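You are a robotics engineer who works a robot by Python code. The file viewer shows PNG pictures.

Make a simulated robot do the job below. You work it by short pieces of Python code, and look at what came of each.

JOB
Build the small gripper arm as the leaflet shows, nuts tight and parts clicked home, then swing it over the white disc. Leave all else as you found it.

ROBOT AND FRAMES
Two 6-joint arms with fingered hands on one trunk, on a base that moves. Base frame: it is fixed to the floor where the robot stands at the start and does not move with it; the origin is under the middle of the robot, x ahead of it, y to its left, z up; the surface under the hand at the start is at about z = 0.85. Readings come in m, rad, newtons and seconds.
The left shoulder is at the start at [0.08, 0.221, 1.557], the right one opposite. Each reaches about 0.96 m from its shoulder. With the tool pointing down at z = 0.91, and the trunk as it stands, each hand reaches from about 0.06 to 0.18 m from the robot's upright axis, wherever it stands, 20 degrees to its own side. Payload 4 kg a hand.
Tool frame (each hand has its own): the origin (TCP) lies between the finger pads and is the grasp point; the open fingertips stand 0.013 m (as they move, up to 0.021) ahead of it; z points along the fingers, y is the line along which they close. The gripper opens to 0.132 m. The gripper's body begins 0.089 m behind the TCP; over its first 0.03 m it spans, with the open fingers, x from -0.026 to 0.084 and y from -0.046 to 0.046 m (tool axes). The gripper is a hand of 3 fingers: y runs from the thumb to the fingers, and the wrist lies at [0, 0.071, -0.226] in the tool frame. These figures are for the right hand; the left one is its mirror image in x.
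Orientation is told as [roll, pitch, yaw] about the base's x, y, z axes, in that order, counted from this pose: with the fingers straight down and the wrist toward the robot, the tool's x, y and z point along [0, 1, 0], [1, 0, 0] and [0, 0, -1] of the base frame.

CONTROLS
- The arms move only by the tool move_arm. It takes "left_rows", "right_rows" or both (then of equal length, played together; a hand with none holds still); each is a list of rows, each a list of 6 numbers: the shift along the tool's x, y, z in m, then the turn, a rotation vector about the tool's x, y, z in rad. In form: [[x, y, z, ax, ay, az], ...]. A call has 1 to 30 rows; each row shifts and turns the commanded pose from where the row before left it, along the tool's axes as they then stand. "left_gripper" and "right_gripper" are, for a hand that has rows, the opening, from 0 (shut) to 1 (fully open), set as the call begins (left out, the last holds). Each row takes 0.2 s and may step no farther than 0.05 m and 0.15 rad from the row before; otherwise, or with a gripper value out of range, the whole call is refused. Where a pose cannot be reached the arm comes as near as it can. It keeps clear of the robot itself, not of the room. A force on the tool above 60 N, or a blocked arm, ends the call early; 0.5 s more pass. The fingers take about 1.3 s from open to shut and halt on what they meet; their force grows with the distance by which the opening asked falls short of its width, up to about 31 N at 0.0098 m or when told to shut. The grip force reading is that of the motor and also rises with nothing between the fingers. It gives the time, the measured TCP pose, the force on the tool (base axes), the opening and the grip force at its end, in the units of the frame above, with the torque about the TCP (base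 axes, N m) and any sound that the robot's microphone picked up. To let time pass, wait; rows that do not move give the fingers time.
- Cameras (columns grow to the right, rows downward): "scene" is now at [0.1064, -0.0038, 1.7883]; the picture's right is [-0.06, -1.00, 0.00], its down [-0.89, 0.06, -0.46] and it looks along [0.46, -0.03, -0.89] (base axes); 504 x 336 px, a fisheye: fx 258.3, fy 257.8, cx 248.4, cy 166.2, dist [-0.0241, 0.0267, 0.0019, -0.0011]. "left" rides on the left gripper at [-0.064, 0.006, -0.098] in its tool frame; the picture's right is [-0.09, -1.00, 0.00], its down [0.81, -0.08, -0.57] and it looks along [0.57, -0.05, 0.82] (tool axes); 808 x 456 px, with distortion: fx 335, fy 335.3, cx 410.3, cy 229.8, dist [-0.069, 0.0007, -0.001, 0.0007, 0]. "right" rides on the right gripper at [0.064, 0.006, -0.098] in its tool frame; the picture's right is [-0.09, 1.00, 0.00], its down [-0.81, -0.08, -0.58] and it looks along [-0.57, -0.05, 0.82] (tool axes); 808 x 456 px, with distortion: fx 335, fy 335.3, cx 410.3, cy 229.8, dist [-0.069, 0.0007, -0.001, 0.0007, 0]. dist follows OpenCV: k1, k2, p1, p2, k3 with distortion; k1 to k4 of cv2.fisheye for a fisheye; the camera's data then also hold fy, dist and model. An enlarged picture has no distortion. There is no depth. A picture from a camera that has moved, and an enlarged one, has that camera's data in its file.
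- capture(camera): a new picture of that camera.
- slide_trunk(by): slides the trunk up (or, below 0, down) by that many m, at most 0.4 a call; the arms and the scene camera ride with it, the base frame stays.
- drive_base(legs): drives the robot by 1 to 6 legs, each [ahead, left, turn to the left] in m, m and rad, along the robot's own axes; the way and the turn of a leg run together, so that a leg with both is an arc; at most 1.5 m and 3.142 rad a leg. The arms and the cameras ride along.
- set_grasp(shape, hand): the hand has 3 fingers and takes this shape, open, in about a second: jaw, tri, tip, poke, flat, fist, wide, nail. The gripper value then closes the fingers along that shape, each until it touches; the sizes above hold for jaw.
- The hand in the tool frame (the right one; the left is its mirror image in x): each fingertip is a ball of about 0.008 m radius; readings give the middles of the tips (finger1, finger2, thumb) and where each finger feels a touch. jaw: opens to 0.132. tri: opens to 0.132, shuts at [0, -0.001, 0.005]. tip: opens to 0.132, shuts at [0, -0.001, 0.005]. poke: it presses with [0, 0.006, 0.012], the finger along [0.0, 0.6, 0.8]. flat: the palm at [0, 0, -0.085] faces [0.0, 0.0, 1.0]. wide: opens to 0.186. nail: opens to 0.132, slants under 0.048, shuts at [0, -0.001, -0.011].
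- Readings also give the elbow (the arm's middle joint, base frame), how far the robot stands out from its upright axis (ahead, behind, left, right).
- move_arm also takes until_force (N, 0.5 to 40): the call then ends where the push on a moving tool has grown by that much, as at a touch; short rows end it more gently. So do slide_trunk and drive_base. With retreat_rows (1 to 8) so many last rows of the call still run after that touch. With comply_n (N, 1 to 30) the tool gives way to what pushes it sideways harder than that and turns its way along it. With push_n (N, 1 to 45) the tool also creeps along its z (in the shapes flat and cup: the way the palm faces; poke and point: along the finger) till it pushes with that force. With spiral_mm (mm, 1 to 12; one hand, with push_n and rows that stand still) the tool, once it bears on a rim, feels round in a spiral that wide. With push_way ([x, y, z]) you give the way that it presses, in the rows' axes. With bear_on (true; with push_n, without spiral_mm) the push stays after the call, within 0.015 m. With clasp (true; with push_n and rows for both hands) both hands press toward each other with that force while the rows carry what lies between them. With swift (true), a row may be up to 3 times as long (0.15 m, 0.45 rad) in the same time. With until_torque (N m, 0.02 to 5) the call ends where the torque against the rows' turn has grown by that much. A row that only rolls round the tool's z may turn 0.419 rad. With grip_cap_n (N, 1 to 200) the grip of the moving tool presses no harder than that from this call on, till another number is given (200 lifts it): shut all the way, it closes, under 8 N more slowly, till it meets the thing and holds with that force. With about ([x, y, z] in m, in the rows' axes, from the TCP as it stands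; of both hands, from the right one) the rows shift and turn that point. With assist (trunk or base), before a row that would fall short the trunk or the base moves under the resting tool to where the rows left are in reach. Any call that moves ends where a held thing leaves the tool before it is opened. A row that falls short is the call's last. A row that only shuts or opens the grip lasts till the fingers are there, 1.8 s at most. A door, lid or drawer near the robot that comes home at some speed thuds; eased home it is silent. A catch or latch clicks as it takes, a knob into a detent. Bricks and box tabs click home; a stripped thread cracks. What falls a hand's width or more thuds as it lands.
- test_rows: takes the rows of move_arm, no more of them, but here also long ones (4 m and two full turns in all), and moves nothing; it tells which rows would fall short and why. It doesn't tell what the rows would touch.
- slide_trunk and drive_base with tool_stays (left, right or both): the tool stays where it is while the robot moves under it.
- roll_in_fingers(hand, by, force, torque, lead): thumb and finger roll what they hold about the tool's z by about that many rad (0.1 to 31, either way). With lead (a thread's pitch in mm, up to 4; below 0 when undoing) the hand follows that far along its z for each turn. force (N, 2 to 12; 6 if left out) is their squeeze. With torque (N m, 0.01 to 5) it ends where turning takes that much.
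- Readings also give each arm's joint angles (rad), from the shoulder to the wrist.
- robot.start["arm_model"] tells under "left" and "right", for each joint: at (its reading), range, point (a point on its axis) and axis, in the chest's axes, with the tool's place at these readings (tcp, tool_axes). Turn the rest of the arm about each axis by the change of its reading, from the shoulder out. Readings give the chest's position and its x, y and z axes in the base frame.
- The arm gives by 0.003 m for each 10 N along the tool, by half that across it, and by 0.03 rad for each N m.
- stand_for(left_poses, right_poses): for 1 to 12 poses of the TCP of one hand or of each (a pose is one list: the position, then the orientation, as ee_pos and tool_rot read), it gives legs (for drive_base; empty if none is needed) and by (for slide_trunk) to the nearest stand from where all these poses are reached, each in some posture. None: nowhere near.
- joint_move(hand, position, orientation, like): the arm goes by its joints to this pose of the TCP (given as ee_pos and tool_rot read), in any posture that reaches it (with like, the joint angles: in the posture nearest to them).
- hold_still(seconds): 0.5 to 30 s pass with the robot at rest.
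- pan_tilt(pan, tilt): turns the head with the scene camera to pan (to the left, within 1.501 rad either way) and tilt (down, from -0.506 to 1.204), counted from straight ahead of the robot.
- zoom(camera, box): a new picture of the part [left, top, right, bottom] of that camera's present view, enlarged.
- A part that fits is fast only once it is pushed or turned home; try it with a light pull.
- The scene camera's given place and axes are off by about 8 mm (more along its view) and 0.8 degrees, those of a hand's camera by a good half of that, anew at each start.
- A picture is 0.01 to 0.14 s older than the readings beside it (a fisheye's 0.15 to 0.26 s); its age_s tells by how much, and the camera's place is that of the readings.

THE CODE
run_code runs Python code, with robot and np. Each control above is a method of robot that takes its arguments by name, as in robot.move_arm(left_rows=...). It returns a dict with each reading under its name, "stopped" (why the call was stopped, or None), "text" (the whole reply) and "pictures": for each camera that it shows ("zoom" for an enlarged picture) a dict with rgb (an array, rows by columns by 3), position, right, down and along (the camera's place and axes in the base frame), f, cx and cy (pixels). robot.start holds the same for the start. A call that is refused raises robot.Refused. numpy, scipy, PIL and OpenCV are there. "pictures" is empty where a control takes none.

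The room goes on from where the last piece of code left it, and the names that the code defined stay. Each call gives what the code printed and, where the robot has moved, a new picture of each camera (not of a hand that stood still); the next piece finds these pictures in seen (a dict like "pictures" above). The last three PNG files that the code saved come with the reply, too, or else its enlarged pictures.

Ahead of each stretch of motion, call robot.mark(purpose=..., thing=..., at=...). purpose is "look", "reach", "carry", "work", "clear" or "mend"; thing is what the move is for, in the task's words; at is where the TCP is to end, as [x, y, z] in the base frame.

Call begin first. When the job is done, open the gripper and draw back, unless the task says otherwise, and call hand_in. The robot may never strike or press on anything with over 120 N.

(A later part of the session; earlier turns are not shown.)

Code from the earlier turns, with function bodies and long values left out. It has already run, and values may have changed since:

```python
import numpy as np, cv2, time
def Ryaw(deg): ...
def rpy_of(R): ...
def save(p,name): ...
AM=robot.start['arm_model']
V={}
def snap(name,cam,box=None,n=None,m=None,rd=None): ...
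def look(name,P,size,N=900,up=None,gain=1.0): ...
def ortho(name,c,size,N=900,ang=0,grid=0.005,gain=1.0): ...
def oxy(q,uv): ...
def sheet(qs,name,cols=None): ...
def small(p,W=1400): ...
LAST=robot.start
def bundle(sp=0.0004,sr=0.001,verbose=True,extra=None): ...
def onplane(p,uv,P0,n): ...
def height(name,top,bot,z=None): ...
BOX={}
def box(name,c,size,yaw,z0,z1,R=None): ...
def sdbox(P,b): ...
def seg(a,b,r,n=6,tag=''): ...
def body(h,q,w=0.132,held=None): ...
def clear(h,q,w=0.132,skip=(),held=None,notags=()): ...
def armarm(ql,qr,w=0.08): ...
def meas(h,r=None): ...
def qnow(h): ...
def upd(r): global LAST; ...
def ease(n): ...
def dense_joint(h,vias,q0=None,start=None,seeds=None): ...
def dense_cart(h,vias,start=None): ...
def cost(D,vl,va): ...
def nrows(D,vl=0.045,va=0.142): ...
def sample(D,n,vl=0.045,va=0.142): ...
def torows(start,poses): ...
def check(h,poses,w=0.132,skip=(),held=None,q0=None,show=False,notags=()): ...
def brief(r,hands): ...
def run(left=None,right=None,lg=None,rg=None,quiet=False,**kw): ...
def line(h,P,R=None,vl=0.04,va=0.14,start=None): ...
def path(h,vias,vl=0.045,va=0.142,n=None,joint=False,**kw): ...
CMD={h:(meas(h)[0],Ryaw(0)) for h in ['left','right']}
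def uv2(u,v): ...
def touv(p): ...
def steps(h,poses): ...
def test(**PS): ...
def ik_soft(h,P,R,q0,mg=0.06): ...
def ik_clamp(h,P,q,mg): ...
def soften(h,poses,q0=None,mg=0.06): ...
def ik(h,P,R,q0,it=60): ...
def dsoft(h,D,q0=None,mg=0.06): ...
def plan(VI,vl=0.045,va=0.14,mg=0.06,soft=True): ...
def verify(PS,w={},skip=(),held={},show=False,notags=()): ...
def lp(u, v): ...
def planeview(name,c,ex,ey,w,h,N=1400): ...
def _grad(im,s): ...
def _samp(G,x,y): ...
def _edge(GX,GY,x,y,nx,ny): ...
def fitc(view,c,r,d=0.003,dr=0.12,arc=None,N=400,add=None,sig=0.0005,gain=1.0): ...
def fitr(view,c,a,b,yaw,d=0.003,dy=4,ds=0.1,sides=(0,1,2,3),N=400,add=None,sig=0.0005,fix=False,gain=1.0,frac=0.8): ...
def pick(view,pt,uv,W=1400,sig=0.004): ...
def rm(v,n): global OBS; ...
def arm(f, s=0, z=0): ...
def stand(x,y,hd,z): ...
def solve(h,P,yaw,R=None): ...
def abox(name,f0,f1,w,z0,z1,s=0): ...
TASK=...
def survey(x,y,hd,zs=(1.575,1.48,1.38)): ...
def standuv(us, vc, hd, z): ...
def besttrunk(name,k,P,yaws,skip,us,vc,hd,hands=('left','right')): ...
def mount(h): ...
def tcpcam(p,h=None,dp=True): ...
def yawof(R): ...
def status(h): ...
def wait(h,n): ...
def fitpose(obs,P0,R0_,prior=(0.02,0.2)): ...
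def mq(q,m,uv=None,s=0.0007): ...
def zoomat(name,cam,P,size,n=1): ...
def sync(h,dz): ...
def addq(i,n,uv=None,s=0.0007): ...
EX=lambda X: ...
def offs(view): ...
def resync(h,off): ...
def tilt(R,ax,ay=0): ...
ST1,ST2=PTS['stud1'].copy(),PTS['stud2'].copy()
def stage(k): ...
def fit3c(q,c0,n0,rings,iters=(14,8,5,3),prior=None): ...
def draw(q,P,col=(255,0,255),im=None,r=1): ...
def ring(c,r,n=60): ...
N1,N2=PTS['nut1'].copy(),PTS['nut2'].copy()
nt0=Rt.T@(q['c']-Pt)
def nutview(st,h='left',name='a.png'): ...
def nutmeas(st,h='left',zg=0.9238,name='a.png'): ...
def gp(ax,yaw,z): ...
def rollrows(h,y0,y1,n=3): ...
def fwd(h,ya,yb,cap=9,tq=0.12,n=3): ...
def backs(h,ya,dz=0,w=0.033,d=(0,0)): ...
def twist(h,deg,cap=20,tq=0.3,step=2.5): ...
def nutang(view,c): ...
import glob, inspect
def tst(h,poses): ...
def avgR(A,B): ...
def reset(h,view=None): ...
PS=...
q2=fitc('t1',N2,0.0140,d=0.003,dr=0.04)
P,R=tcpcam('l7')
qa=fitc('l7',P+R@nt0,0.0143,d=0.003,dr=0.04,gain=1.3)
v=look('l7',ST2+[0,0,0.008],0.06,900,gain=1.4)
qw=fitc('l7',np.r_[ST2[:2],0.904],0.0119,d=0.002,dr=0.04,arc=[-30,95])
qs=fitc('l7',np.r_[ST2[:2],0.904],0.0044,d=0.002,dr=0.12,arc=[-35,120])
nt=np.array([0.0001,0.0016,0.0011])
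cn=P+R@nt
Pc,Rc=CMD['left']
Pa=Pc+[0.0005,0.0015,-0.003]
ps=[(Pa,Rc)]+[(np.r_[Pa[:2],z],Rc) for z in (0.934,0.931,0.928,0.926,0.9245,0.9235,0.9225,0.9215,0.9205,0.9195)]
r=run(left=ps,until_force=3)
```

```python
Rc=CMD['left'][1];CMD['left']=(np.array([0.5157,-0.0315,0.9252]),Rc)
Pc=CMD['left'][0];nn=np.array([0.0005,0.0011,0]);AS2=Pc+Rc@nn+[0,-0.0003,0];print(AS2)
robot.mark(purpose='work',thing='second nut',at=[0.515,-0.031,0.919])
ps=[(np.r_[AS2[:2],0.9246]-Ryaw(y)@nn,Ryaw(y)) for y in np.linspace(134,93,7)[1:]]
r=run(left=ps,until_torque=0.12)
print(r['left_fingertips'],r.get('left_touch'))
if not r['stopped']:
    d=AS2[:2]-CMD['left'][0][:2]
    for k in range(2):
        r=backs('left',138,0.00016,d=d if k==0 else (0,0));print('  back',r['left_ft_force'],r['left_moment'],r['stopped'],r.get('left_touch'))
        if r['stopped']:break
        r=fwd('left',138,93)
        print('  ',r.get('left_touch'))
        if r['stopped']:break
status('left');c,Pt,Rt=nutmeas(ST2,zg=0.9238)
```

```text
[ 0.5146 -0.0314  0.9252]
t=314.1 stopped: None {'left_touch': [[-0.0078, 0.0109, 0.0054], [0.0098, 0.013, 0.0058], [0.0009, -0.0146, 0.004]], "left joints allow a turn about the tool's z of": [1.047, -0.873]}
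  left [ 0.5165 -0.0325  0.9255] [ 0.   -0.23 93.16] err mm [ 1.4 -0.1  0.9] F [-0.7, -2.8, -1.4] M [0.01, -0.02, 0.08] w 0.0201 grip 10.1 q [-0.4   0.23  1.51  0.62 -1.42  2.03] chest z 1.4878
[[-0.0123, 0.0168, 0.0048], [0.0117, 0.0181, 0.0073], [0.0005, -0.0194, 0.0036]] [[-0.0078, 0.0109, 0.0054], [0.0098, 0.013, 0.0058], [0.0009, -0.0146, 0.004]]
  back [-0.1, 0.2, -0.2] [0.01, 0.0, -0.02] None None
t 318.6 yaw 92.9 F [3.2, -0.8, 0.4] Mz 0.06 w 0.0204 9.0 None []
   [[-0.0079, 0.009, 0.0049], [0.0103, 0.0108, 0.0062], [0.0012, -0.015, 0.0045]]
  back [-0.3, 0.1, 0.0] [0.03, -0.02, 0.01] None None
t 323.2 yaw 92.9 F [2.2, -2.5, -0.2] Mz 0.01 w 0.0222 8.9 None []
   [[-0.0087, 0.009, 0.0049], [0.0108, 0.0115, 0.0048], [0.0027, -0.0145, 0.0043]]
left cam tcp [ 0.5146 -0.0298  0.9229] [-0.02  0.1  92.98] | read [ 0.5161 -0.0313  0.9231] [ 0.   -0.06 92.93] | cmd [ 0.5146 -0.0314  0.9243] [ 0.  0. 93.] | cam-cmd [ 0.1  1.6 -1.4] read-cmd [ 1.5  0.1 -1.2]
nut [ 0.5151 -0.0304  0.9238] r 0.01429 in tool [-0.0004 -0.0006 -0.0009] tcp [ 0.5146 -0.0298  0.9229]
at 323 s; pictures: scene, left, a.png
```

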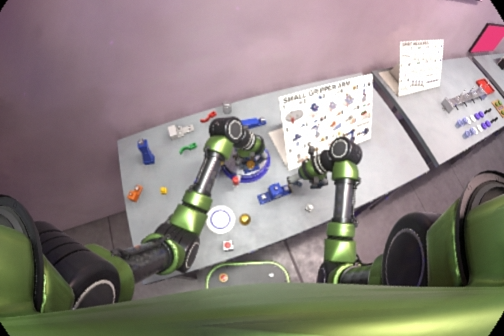

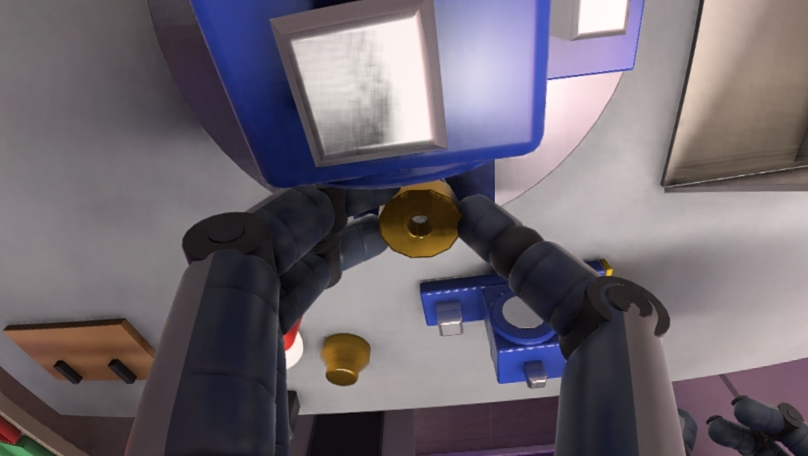

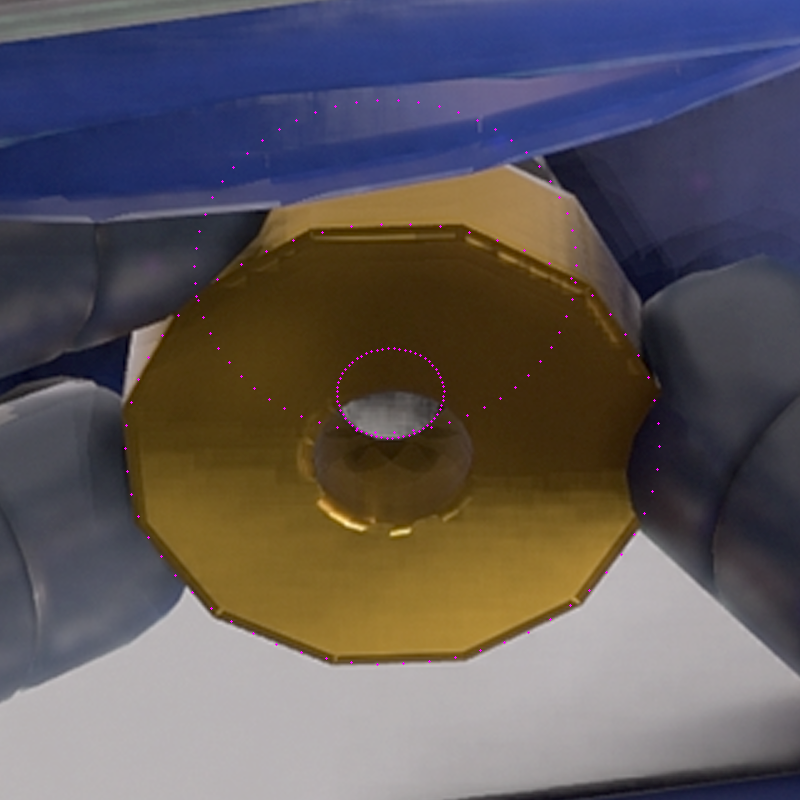

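```python
NS=3
for k in range(15):
    r=backs('left',138,0.00016 if k>3 else 0,d=(0.0003,-0.0004) if k==0 else (0,0))
    if r['stopped'] or r.get('left_touch'):print('back',r['stopped'],r.get('left_touch'));break
    r=fwd('left',138,93);NS+=1
    if r['stopped']:break
print(NS);status('left');c,Pt,Rt=nutmeas(ST2,zg=0.9216)
```

```text
t 327.5 yaw 93.2 F [2.9, -4.0, -0.8] Mz 0.04 w 0.0215 8.5 None []
t 333.8 yaw 93.3 F [1.6, -0.5, 0.5] Mz -0.01 w 0.0228 8.2 None []
t 338.1 yaw 92.9 F [0.4, -2.7, -0.1] Mz 0.06 w 0.0219 8.6 None []
t 342.6 yaw 93.1 F [-0.2, 1.5, -0.1] Mz 0.02 w 0.023 6.3 None []
t 347.4 yaw 93.0 F [2.7, -2.6, 0.4] Mz 0.04 w 0.0212 9.0 None []
t 352.3 yaw 93.2 F [1.2, -3.9, -0.7] Mz -0.01 w 0.0234 9.4 None []
t 356.6 yaw 93.3 F [-0.5, -3.8, -0.6] Mz 0.03 w 0.0231 9.8 None []
t 361.1 yaw 92.9 F [1.5, -0.8, -0.5] Mz 0.04 w 0.0205 8.9 None []
t 365.8 yaw 93.3 F [0.3, -2.6, 0.2] Mz 0.03 w 0.0215 9.1 None []
t 370.4 yaw 93.3 F [2.4, -2.4, 0.2] Mz 0.05 w 0.0209 9.6 None []
t 375.1 yaw 93.0 F [1.5, -2.7, -0.3] Mz 0.02 w 0.0214 9.0 None []
t 379.6 yaw 93.2 F [1.2, -0.7, 0.4] Mz 0.06 w 0.0204 9.1 None []
t 384.0 yaw 93.2 F [0.1, -0.9, 0.1] Mz 0.01 w 0.0207 6.3 None []
t 388.5 yaw 93.1 F [-0.3, -2.3, 0.1] Mz 0.06 w 0.0204 8.8 None []
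t 392.8 yaw 93.3 F [-1.3, -1.7, 0.0] Mz 0.05 w 0.0208 8.7 None []
18
left cam tcp [ 0.5133 -0.0328  0.922 ] [-0.31  0.05 93.14] | read [ 0.5145 -0.0324  0.9207] [-0.23  0.17 93.28] | cmd [ 0.5149 -0.0318  0.9225] [ 0.  0. 93.] | cam-cmd [-1.6 -1.1 -0.6] read-cmd [-0.4 -0.6 -1.8]
nut [ 0.514  -0.0321  0.9216] r 0.01445 in tool [-0.0008  0.0007  0.0004] tcp [ 0.5133 -0.0328  0.922 ]
at 393 s; pictures: scene, a.png
```

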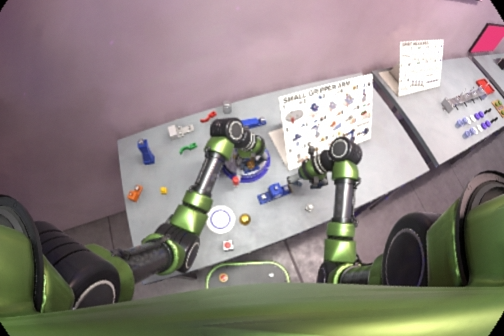

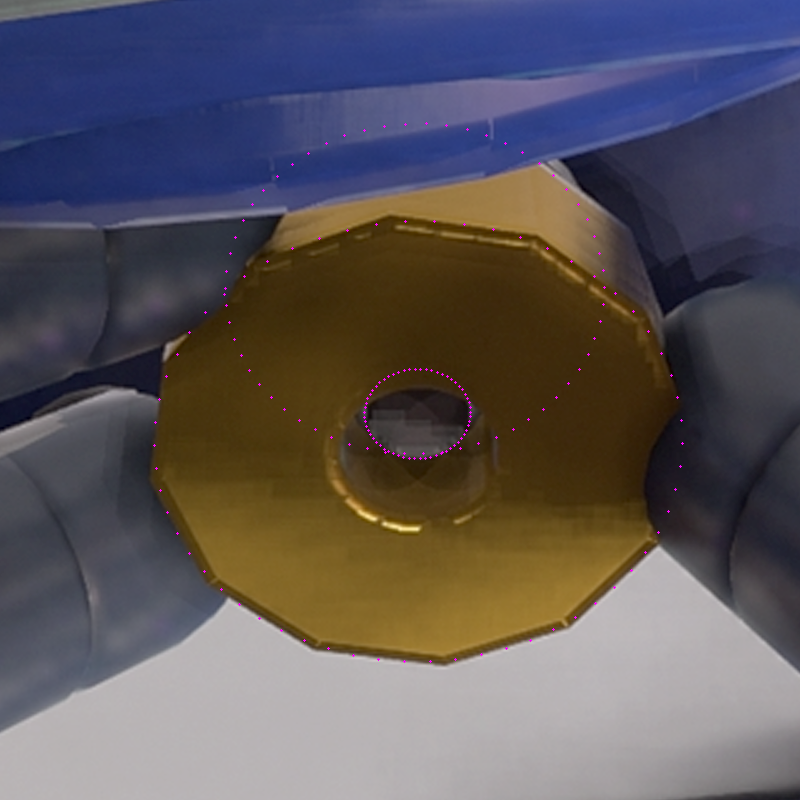

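```python
for k in range(24):
    r=backs('left',138,0.00016 if k<18 else 0,d=(0.0001,-0.0003) if k==0 else (0,0))
    if r['stopped'] or r.get('left_touch'):print('back',r['stopped'],r.get('left_touch'));break
    r=fwd('left',138,93);NS+=1
    if r['stopped']:break
print(NS);status('left');c,Pt,Rt=nutmeas(ST2,zg=0.919);print(nutang('t1',c))
```

```text
t 397.1 yaw 93.2 F [-0.1, -2.2, 0.1] Mz 0.04 w 0.0212 7.0 None []
t 401.6 yaw 93.2 F [-1.5, -1.8, -0.2] Mz 0.05 w 0.0214 8.8 None []
t 405.9 yaw 93.1 F [0.4, 0.6, -0.4] Mz 0.03 w 0.0226 5.8 None []
t 410.2 yaw 93.4 F [0.6, -1.9, -0.7] Mz 0.07 w 0.0217 7.6 None []
t 414.7 yaw 93.1 F [0.0, -2.5, -0.2] Mz 0.0 w 0.0199 7.7 None []
t 419.3 yaw 93.3 F [1.0, -3.6, 0.3] Mz 0.01 w 0.0216 9.1 None []
t 423.6 yaw 93.3 F [0.2, -1.8, 0.1] Mz 0.06 w 0.0223 6.5 None []
t 428.1 yaw 93.1 F [0.1, -2.5, 0.2] Mz 0.0 w 0.0203 9.3 None []
t 432.6 yaw 93.1 F [1.4, -2.0, -0.9] Mz 0.04 w 0.0194 6.1 None []
t 437.1 yaw 93.2 F [0.2, -3.2, 0.6] Mz 0.07 w 0.0223 9.2 None []
t 441.4 yaw 93.1 F [2.5, -1.7, -0.5] Mz 0.01 w 0.0219 9.1 None []
t 446.2 yaw 93.0 F [-0.2, -0.6, -0.9] Mz -0.01 w 0.0218 8.6 None []
t 450.8 yaw 93.2 F [-0.7, -2.3, 0.7] Mz 0.04 w 0.0216 9.1 None []
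t 456.2 yaw 93.3 F [0.4, -2.5, -0.6] Mz 0.02 w 0.022 9.0 None []
t 460.9 yaw 92.9 F [-0.5, -3.3, 0.3] Mz 0.05 w 0.0214 9.0 None []
t 465.2 yaw 93.0 F [-0.8, -2.4, 0.2] Mz 0.03 w 0.0215 8.4 None []
t 470.1 yaw 93.4 F [-1.1, -1.6, -0.3] Mz 0.12 w 0.0216 9.2 stopped in row 5 (left hand): the torque grew by the amount asked; the commanded pose is now the measured one []
35
left cam tcp [ 0.5142 -0.0327  0.9169] [-0.27  0.14 93.35] | read [ 0.5155 -0.0321  0.916 ] [-0.23  0.   93.39] | cmd [ 0.515  -0.0321  0.9198] [ 0.    0.   93.44] | cam-cmd [-0.7 -0.7 -2.9] read-cmd [ 0.5 -0.  -3.8]
nut [ 0.5156 -0.0318  0.919 ] r 0.0143 in tool [-0.0014  0.0009 -0.0021] tcp [ 0.5142 -0.0327  0.9169]
(np.float32(9.4), np.float32(0.59))
at 470 s; pictures: scene, left, a.png
```

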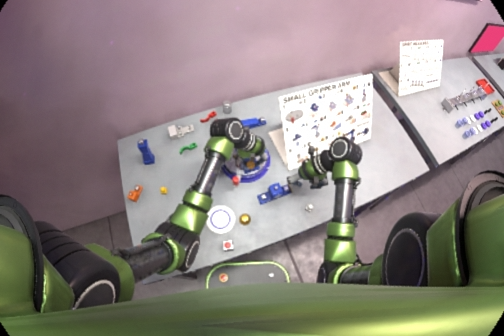

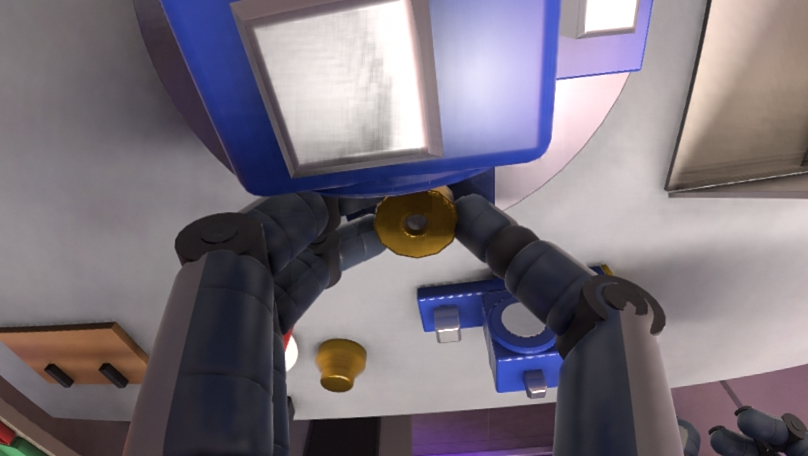

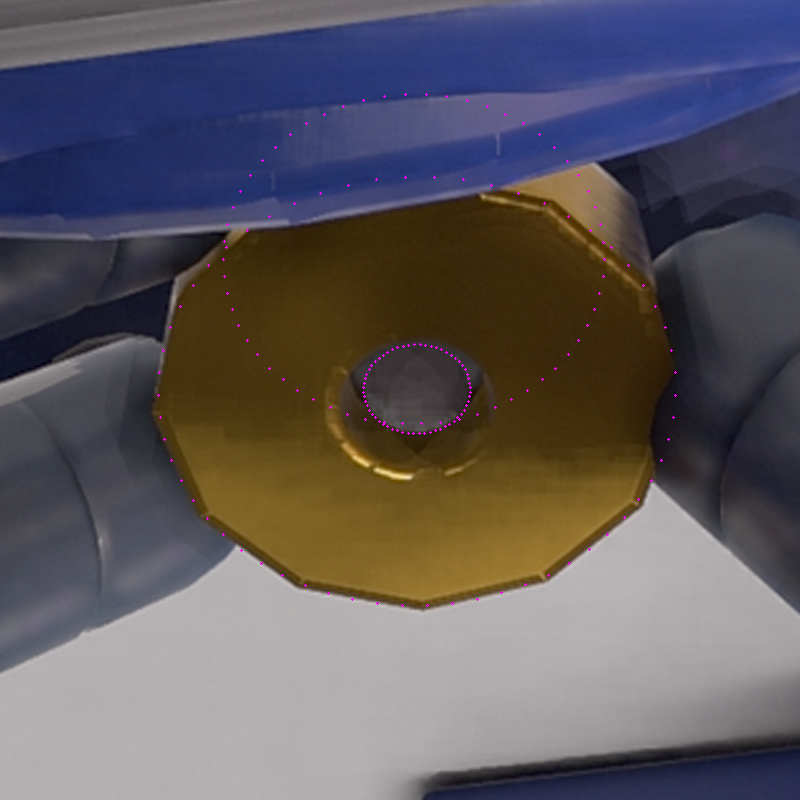

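```python
CMD['left']=(np.array([0.5149,-0.0324,0.9164]),avgR(meas('left')[1],Rt))
P=CMD['left'][0];P1=np.array([0.5150,-0.0318,0.9182])
r=run(left=[CMD['left'],(P1,Ryaw(93.4))]+[(P1,Ryaw(y)) for y in (109,124)],lg=0.033/0.132)
zoomat('t1','left',ST2,0.05);q=fitc('t1',np.r_[ST2[:2],0.919],0.0143,d=0.003,dr=0.04);a0=nutang('t1',q['c']);print(a0)
r=twist('left',28,cap=200,tq=0.36)
print(r['left_touch'],r['left_mean force'] if 'left_mean force' in r else '')
c,Pt,Rt=nutmeas(ST2,zg=0.919);print(nutang('t1',c))
```

```text
t=472.4 stopped: None {"left joints allow a turn about the tool's z of": [1.571, -0.349]}
  left [ 0.5146 -0.0314  0.9194] [  0.11   0.29 123.7 ] err mm [-0.4  0.4  1.2] F [1.0, -0.1, 0.0] M [-0.03, 0.02, -0.02] w 0.0325 grip 0.1 q [-0.45  0.15  1.59  0.37 -1.14  2.56] chest z 1.4892
(np.float32(11.6), np.float32(0.85))
t 477.9 yaw 96.7 F [3.6, -2.5, 0.2] M [0.06, 0.02, 0.25] w 0.0219 31.6 None []
[[-0.0092, 0.009, 0.0045], [0.0103, 0.0125, 0.005], [0.0025, -0.0137, 0.0029]] [2.76, -2.5, 0.18]
nut [ 0.515  -0.0312  0.919 ] r 0.01452 in tool [0.0008 0.0004 0.0003] tcp [ 0.5158 -0.0315  0.9193]
(np.float32(16.8), np.float32(0.56))
at 478 s; pictures: scene, left, a.png
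```

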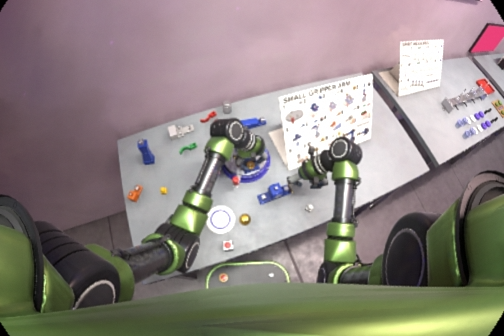

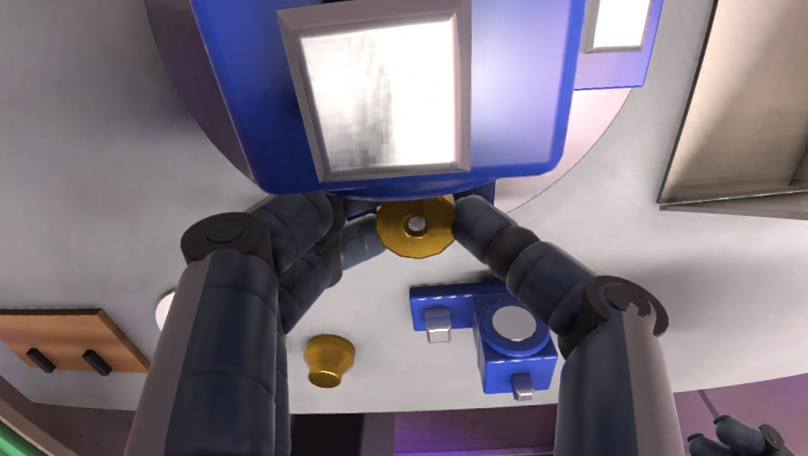

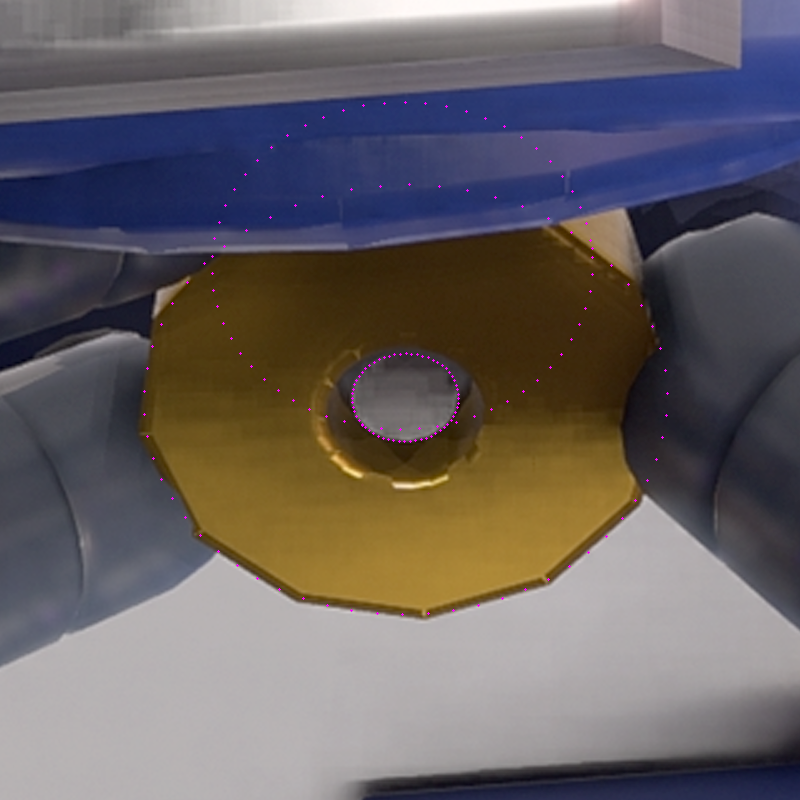

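```python
P=CMD['left'][0];P1=P+[0.0002,-0.0003,-0.0005]
r=run(left=[CMD['left'],(P1,Ryaw(96))]+[(P1,Ryaw(y)) for y in (109,122)],lg=0.033/0.132)
zoomat('t1','left',ST2,0.05);q=fitc('t1',np.r_[ST2[:2],0.919],0.0143,d=0.003,dr=0.04);a0=nutang('t1',q['c']);print(a0)
A=ortho('t1',q['c'],0.04,600,grid=0,gain=1.5)
r=twist('left',22,cap=200,tq=0.36)
print(r['left_touch'],r['left_mean force'] if 'left_mean force' in r else '')
c,Pt,Rt=nutmeas(ST2,zg=0.919);print(nutang('t1',c));sheet([A,ortho('t1',c,0.04,600,grid=0,gain=1.5)],'b.png')
```

```text
t=480.2 stopped: None {"left joints allow a turn about the tool's z of": [1.571, -0.349]}
  left [ 0.5146 -0.0318  0.9197] [ -0.11  -0.06 122.15] err mm [-0.6  0.3  2. ] F [0.4, 0.6, -0.2] M [0.03, 0.03, 0.0] w 0.0344 grip 0.1 q [-0.45  0.16  1.59  0.38 -1.15  2.53] chest z 1.4878
(np.float32(18.5), np.float32(0.84))
t 484.4 yaw 103.8 F [-0.8, -2.8, 0.0] M [-0.01, -0.01, 0.19] w 0.0226 30.7 stopped in row 11 (left hand): the torque grew by the amount asked; the commanded pose is now the measured one []
[[-0.0082, 0.0126, 0.0055], [0.0073, 0.0111, 0.0035], [0.0004, -0.0131, 0.0024]] 
nut [ 0.5151 -0.0318  0.919 ] r 0.01443 in tool [-0.0017  0.0012 -0.0003] tcp [ 0.5138 -0.0333  0.9187]
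(np.float32(8.5), np.float32(0.42))
at 484 s; pictures: scene, left, a.png, b.png
```

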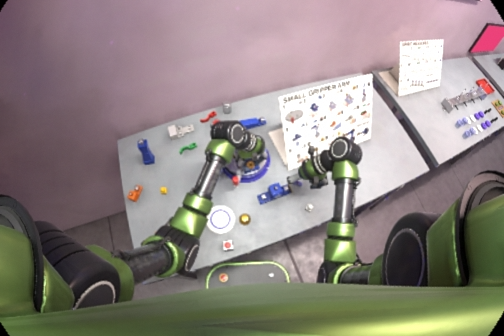

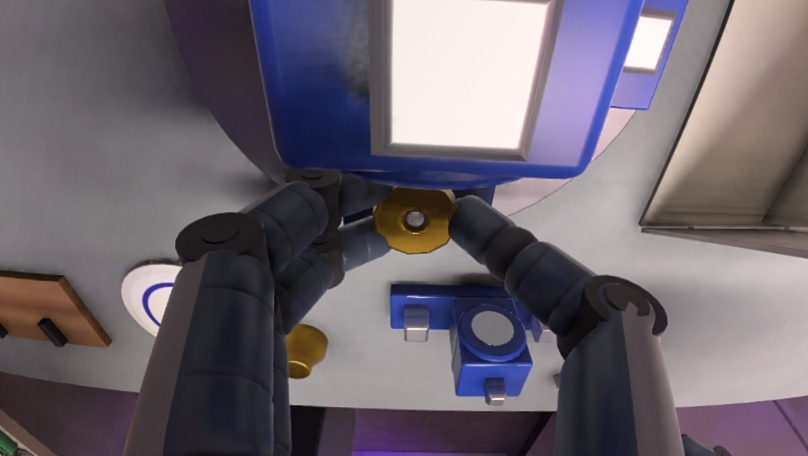

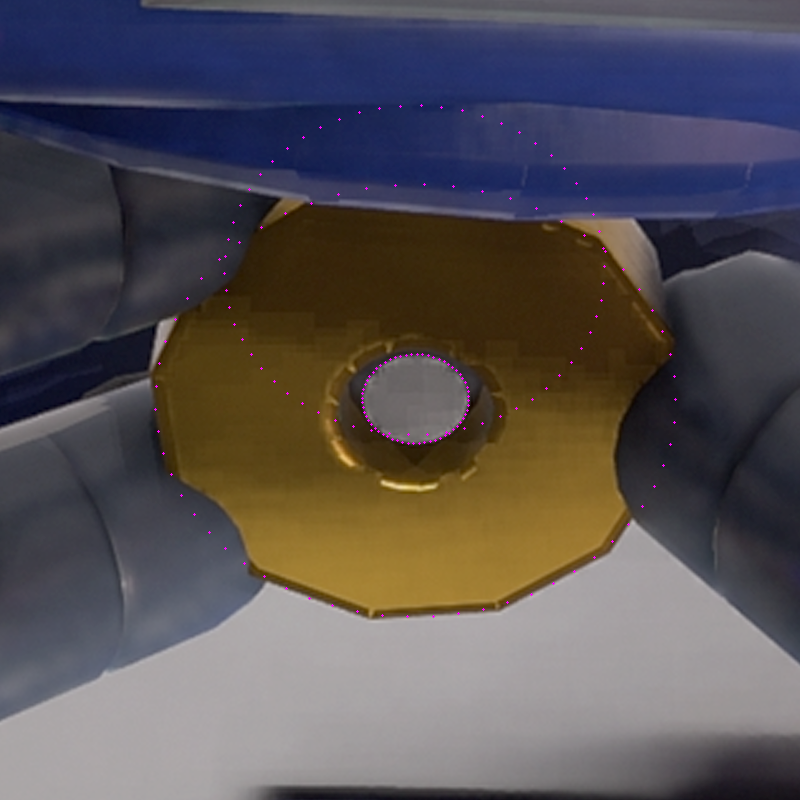

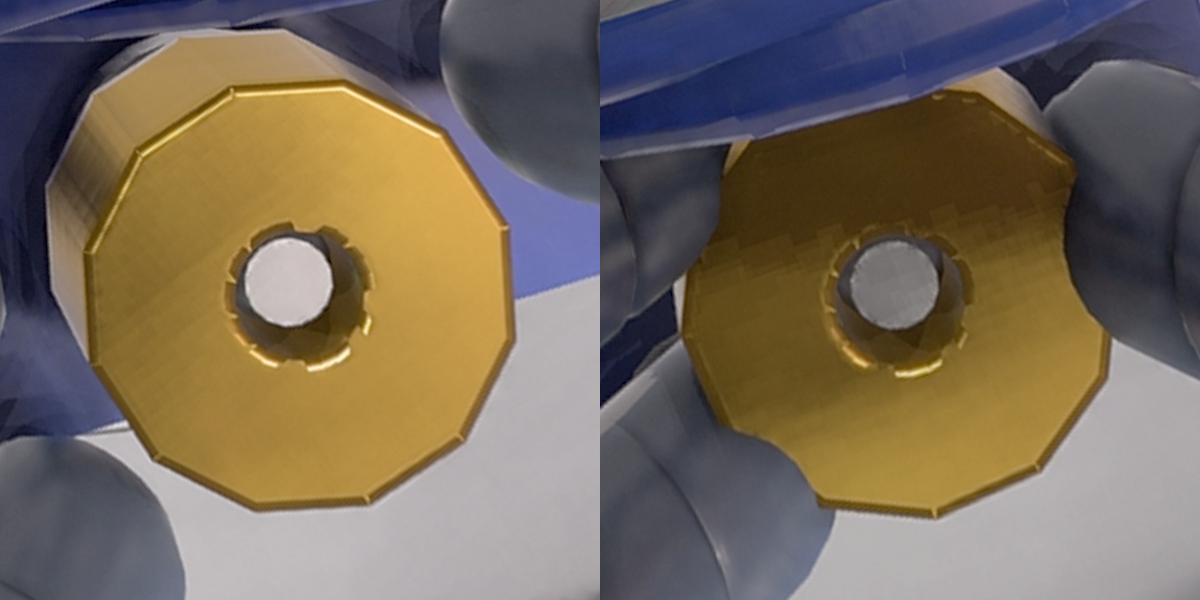

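```python
for t in TASK: print(t[0],t[1],np.round(t[2],3),t[3],t[4])
print(AM['left']['range'],AM['left']['point'])
import copy;BOX0=copy.deepcopy(BOX)
survey(0.003,0,0);survey(0.10,0,0);survey(0.19,0,0);stage(1)
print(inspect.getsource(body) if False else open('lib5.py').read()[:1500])
```

```text
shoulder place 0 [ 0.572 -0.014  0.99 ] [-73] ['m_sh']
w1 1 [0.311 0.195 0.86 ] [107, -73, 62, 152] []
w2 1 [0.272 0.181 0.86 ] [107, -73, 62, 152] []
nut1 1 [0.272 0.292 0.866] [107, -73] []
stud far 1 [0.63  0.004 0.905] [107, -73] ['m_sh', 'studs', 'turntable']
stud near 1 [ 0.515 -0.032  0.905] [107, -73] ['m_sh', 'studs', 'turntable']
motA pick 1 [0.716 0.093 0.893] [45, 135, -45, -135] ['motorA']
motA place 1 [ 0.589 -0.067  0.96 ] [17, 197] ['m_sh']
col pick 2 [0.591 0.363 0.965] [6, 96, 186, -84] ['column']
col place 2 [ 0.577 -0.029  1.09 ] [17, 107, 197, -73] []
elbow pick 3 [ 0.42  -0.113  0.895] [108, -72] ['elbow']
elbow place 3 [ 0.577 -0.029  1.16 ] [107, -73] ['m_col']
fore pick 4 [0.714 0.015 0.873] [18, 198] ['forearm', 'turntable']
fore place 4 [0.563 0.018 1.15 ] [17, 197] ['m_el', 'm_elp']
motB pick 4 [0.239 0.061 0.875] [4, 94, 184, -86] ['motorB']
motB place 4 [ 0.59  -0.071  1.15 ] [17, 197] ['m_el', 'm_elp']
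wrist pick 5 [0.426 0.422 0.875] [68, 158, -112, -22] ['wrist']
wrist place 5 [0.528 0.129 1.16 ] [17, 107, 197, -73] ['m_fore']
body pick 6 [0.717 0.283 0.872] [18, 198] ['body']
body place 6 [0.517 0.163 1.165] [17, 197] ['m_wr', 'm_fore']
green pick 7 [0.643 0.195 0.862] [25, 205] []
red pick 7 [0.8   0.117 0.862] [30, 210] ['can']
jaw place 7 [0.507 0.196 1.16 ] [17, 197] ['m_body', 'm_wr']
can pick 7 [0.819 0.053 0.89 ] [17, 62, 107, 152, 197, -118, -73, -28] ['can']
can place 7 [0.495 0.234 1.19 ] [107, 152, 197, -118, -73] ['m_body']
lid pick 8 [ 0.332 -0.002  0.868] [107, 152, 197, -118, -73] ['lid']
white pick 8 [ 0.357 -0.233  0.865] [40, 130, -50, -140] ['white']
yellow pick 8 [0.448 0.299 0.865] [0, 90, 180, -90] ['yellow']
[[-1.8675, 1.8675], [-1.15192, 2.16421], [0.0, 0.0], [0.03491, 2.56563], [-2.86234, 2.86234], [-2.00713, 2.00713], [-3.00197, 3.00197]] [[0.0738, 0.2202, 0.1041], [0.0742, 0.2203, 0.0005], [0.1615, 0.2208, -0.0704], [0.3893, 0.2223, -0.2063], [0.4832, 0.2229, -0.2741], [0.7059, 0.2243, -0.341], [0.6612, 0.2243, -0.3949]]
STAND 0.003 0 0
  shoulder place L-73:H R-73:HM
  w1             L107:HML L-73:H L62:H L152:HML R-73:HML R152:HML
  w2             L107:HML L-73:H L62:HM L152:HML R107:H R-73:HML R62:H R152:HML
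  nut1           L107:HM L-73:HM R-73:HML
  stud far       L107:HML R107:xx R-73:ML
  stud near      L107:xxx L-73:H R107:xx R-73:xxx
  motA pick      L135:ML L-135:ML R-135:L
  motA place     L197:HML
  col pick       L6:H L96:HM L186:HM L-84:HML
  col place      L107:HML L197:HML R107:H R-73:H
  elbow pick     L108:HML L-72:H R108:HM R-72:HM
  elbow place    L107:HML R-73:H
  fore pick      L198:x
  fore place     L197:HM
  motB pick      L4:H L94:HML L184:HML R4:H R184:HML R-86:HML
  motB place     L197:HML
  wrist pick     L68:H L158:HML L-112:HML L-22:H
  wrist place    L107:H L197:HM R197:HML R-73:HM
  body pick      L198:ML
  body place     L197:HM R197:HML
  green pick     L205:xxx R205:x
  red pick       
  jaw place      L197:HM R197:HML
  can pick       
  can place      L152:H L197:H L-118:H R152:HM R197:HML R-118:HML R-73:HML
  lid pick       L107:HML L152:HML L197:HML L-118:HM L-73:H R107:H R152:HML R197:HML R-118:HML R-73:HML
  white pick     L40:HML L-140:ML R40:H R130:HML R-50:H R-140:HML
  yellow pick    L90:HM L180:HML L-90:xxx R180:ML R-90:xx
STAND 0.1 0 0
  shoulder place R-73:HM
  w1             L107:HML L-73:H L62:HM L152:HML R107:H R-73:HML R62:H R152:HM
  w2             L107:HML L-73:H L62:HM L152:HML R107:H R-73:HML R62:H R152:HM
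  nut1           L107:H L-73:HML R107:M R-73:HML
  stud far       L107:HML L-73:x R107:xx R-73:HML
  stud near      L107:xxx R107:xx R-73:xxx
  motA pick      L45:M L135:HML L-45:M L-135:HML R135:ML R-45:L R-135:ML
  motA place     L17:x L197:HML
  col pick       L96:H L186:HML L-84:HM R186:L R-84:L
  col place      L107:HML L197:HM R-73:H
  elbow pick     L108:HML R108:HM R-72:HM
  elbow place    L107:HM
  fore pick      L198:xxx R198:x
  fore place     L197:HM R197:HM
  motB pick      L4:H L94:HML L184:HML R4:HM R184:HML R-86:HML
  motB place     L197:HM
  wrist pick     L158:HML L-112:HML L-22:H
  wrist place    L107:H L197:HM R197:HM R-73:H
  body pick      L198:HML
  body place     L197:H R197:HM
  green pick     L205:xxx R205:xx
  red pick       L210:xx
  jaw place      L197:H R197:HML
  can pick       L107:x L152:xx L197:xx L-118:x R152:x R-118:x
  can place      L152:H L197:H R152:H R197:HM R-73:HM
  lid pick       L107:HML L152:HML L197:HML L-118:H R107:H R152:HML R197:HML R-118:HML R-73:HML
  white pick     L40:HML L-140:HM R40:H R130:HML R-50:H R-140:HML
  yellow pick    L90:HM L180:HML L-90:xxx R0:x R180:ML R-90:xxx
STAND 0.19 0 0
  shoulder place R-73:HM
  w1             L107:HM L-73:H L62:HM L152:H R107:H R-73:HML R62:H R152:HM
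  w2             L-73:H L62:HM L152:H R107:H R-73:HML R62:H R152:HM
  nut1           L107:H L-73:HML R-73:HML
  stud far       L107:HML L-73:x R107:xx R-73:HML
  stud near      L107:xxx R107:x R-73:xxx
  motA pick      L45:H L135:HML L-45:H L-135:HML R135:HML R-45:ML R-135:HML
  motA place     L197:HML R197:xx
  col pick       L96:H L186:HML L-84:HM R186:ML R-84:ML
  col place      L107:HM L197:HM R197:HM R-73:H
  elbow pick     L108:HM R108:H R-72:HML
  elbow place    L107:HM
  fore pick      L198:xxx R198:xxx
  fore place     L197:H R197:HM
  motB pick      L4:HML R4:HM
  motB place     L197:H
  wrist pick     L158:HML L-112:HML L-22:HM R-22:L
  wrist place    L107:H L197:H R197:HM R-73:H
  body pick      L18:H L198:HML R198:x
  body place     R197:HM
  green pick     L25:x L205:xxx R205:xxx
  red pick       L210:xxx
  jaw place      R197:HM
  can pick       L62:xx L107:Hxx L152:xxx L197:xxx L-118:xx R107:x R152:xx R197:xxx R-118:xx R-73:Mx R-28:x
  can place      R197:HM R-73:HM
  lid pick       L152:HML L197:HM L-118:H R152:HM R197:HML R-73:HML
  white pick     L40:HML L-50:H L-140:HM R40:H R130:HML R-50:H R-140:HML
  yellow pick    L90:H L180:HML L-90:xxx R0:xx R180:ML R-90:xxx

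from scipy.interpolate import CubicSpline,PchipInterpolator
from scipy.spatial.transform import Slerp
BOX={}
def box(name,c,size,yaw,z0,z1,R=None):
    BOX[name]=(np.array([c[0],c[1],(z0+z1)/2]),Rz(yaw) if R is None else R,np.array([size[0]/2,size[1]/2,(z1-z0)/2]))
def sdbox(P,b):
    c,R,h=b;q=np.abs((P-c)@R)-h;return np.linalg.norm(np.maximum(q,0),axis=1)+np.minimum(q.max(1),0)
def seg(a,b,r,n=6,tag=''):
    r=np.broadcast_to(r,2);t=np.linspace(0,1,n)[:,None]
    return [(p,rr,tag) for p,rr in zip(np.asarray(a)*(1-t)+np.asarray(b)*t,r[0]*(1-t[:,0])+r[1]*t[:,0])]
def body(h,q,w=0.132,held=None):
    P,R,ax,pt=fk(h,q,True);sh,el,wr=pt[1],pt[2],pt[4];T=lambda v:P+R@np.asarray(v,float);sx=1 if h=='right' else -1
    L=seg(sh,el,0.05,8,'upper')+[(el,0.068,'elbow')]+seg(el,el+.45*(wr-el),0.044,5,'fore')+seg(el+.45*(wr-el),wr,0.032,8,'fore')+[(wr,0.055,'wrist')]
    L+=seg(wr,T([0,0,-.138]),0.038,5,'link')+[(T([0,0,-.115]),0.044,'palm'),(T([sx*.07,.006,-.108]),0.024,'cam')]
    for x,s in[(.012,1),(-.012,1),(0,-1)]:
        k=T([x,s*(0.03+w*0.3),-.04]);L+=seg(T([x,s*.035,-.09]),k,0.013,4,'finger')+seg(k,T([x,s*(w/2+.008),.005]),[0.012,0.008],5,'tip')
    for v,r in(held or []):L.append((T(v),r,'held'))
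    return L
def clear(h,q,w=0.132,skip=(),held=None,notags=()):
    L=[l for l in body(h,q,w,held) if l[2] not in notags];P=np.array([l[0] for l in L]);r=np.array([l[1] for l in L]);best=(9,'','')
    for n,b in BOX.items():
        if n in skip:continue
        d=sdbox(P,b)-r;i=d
at 484 s; pictures: none, as the robot has not moved
```

```python
BOX.clear();BOX.update(copy.deepcopy(BOX0));upd(LAST)
CMD['left']=(np.array([0.5145,-0.0325,0.9188]),avgR(meas('left')[1],Rt));print(meas('left')[0],np.degrees(rpy_of(CMD['left'][1])))
P0=CMD['left'][0];MA=np.array([0.716,0.093,0.91])
PS=plan({'left':[(P0+[-0.002,-0.001,0.035],Ryaw(103)),(P0+[-0.002,0.012,0.085],Ryaw(95)),(np.array([0.56,0.05,1.03]),Ryaw(55)),(np.array([0.64,0.10,1.0]),Ryaw(-10)),(np.array([0.69,0.105,0.985]),Ryaw(-80)),(np.array([0.716,0.093,0.965]),Ryaw(-135))]})
PS['left']=wait('left',2)+PS['left']
verify(PS,w={'left':0.036},skip=('studs','table'),show=True)
```

```text
[ 0.5144 -0.0327  0.9177] [  0.1448  -0.2129 103.8   ]
0 [ 0.5145 -0.0325  0.9188] [  0.  -0. 104.] [-0.41  0.21  1.51  0.56 -1.3   2.19] True 0.71 (0.0103, 'm_sh', 'finger')
1 [ 0.5145 -0.0325  0.9188] [  0.  -0. 104.] [-0.41  0.21  1.51  0.56 -1.3   2.19] True 0.71 (0.0103, 'm_sh', 'finger')
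2 [ 0.5138 -0.0329  0.9276] [  0.  -0. 104.] [-0.42  0.21  1.54  0.56 -1.32  2.21] True 0.68 (0.011, 'm_sh', 'finger')
3 [ 0.5125 -0.0335  0.954 ] [  0.  -0. 103.] [-0.42  0.22  1.61  0.55 -1.39  2.23] True 0.62 (0.0149, 'm_sh', 'tip')
4 [ 0.5125 -0.0252  0.9948] [ 0.  0. 98.] [-0.39  0.24  1.69  0.59 -1.54  2.2 ] True 0.46 (0.0232, 'm_sh', 'tip')
5 [ 0.5142 -0.0113  1.0108] [ 0.  0. 90.] [-0.35  0.27  1.7   0.65 -1.67  2.09] True 0.34 (0.0344, 'm_sh', 'tip')
6 [0.5213 0.0039 1.019 ] [ 0.  0. 82.] [-0.31  0.3   1.68  0.71 -1.78  1.97] True 0.23 (0.0435, 'm_sh', 'tip')
7 [0.532  0.0193 1.0246] [ 0.  0. 74.] [-0.27  0.35  1.63  0.74 -1.88  1.84] True 0.12 (0.0435, 'm_shp', 'tip')
8 [0.5538 0.0306 1.029 ] [-2.  0. 67.] [-0.24  0.4   1.56  0.76 -1.95  1.69] True 0.06 (0.0385, 'm_shp', 'tip')
9 [0.5891 0.034  1.0313] [-7. -0. 61.] [-0.21  0.46  1.47  0.76 -1.95  1.51] True 0.06 (0.0366, 'm_shp', 'tip')
10 [0.619  0.0375 1.0294] [-10.  -2.  54.] [-0.2   0.52  1.37  0.72 -1.95  1.33] True 0.06 (0.0438, 'm_shp', 'tip')
11 [0.6445 0.0431 1.0247] [-13.  -6.  48.] [-0.19  0.57  1.28  0.66 -1.95  1.15] True 0.06 (0.0574, 'm_sh', 'tip')
12 [0.6651 0.0499 1.0189] [-14. -10.  41.] [-0.19  0.61  1.19  0.58 -1.95  0.98] True 0.06 (0.0675, 'm_sh', 'tip')
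13 [0.6813 0.057  1.0129] [-13. -13.  34.] [-0.19  0.65  1.11  0.5  -1.95  0.81] True 0.06 (0.0759, 'm_sh', 'tip')
14 [0.6937 0.0638 1.0071] [-12. -16.  26.] [-0.19  0.69  1.03  0.41 -1.95  0.66] True 0.06 (0.0803, 'm_sh', 'finger')
15 [0.7026 0.07   1.0018] [-10. -18.  18.] [-0.19  0.73  0.96  0.32 -1.95  0.51] True 0.06 (0.0721, 'motorA', 'tip')
16 [0.7083 0.0755 0.9971] [ -7. -19.  10.] [-0.19  0.76  0.89  0.23 -1.95  0.36] True 0.06 (0.0648, 'motorA', 'tip')
17 [0.7113 0.0801 0.9931] [ -4. -19.   2.] [-0.2   0.79  0.82  0.14 -1.95  0.22] True 0.06 (0.0599, 'motorA', 'tip')
18 [0.7118 0.0837 0.9901] [ -2. -19.  -6.] [-0.2   0.83  0.75  0.06 -1.95  0.09] True 0.06 (0.0571, 'motorA', 'tip')
19 [0.7102 0.0863 0.9881] [  1. -17. -14.] [-0.21  0.86  0.68 -0.02 -1.95 -0.04] True 0.06 (0.0558, 'motorA', 'tip')
20 [0.7067 0.089  0.9869] [  2. -14. -22.] [-0.22  0.89  0.62 -0.1  -1.95 -0.17] True 0.06 (0.0557, 'motorA', 'tip')
21 [0.7015 0.0919 0.9865] [  3. -11. -30.] [-0.23  0.91  0.56 -0.18 -1.95 -0.29] True 0.06 (0.0573, 'motorA', 'tip')
22 [0.6951 0.0951 0.9869] [  3.  -8. -37.] [-0.24  0.94  0.51 -0.26 -1.95 -0.41] True 0.06 (0.0606, 'motorA', 'tip')
23 [0.688  0.0984 0.9879] [  2.  -5. -44.] [-0.25  0.96  0.48 -0.34 -1.95 -0.54] True 0.06 (0.0647, 'motorA', 'tip')
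24 [0.6809 0.1018 0.9892] [  1.  -2. -51.] [-0.26  0.96  0.46 -0.41 -1.95 -0.67] True 0.06 (0.0654, 'motorA', 'tip')
25 [0.6771 0.1044 0.9898] [  0.  -0. -58.] [-0.27  0.95  0.47 -0.49 -1.93 -0.8 ] True 0.07 (0.0649, 'motorA', 'tip')
26 [0.6819 0.1048 0.9883] [  0.   0. -66.] [-0.28  0.93  0.51 -0.55 -1.88 -0.93] True 0.12 (0.0633, 'motorA', 'tip')
27 [0.6866 0.105  0.9865] [  0.   0. -74.] [-0.28  0.91  0.55 -0.6  -1.83 -1.05] True 0.18 (0.0615, 'motorA', 'tip')
28 [0.6911 0.105  0.9845] [  0.   0. -82.] [-0.29  0.88  0.6  -0.64 -1.77 -1.18] True 0.24 (0.0595, 'motorA', 'tip')
29 [0.6954 0.1045 0.9821] [  0.   0. -90.] [-0.29  0.85  0.64 -0.67 -1.7  -1.29] True 0.3 (0.0571, 'motorA', 'tip')
30 [0.6995 0.1034 0.9796] [  0.   0. -98.] [-0.3   0.82  0.69 -0.69 -1.63 -1.41] True 0.37 (0.0546, 'motorA', 'tip')
31 [0.7034 0.1018 0.9768] [   0.    0. -106.] [-0.3   0.8   0.73 -0.7  -1.56 -1.52] True 0.45 (0.0518, 'motorA', 'tip')
32 [0.7071 0.0999 0.9739] [   0.    0. -113.] [-0.3   0.77  0.77 -0.69 -1.48 -1.64] True 0.53 (0.0489, 'motorA', 'tip')
33 [0.7106 0.0975 0.9707] [   0.    0. -121.] [-0.3   0.75  0.81 -0.68 -1.4  -1.75] True 0.6 (0.0457, 'motorA', 'tip')
34 [0.7136 0.0951 0.9677] [   0.    0. -129.] [-0.3   0.72  0.84 -0.66 -1.33 -1.86] True 0.68 (0.0427, 'motorA', 'tip')
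35 [0.7154 0.0935 0.9657] [   0.    0. -133.] [-0.29  0.71  0.86 -0.64 -1.28 -1.94] True 0.73 (0.0407, 'motorA', 'tip')
36 [0.716 0.093 0.965] [   0.    0. -135.] [-0.29  0.71  0.86 -0.63 -1.26 -1.96] True 0.74 (0.04, 'motorA', 'tip')
left 37 rows; joint margin 0.06, largest joint step 0.18 bad [] clearance (0.0103, 'm_sh', 'finger', 0) end q [-0.29  0.71  0.86 -0.63 -1.26 -1.96]
arm to arm 0.1077 [(np.float64(0.0417), np.float64(0.1372))]
every row is in reach
left
at 484 s; pictures: scene
```

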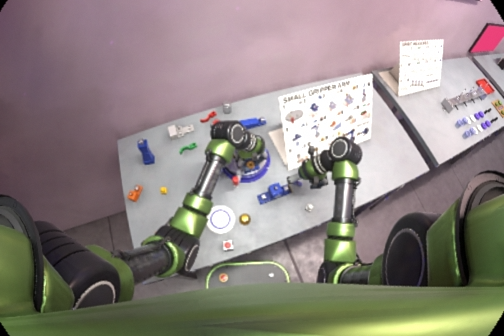

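```python
robot.mark(purpose='reach',thing='tall motor',at=[0.716,0.093,0.89])
r=run(**PS,lg=0.034/0.132)
r=robot.set_grasp(shape='jaw',hand='left');upd(r);brief(r,['left'])
status('left')
snap('l8','left',n=3,m=3);save(small(V['l8'],1600),'a.png')
snap('s4','scene',box=[160,95,330,260],n=2,m=2);save(small(V['s4'],1000),'b.png')
```

```text
t=489.2 stopped: None {"left joints allow a turn about the tool's z of": [3.142, -2.793]}
  left [0.7144 0.0781 0.9921] [ -4.18 -19.54   1.03] err mm [ 3.1 -2.  -1. ] F [0.7, 0.2, -0.3] M [-0.01, 0.03, -0.01] w 0.0352 grip 0.0 q [-0.2   0.78  0.86  0.14 -1.96  0.22] chest z 1.4897
t=493.3 stopped: None {"left joints allow a turn about the tool's z of": [0.873, -0.524]}
  left [0.7174 0.0905 0.9651] [   0.      0.29 -135.45] err mm [ 1.4 -2.5  0.1] F [0.6, -0.3, -0.4] M [-0.01, 0.03, 0.01] w 0.0352 grip 0.0 q [-0.3   0.69  0.9  -0.64 -1.27 -1.97] chest z 1.4897
t=494.2 stopped: None {}
  left [0.7173 0.0907 0.9649] [   0.      0.29 -135.45] err mm [ 1.3 -2.3 -0.1] F [0.5, 0.5, -0.3] M [0.02, 0.02, -0.01] w 0.1317 grip 0.1 q [-0.3   0.69  0.9  -0.64 -1.27 -1.97] chest z 1.4897
left cam tcp [0.716  0.0926 0.9647] [  -0.04    0.27 -135.56] | read [0.7173 0.0907 0.9649] [   0.      0.29 -135.45] | cmd [0.716 0.093 0.965] [   0.    0. -135.] | cam-cmd [-0.  -0.4 -0.3] read-cmd [ 1.3 -2.3 -0.1]
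at 494 s; pictures: scene, left, a.png, b.png
```

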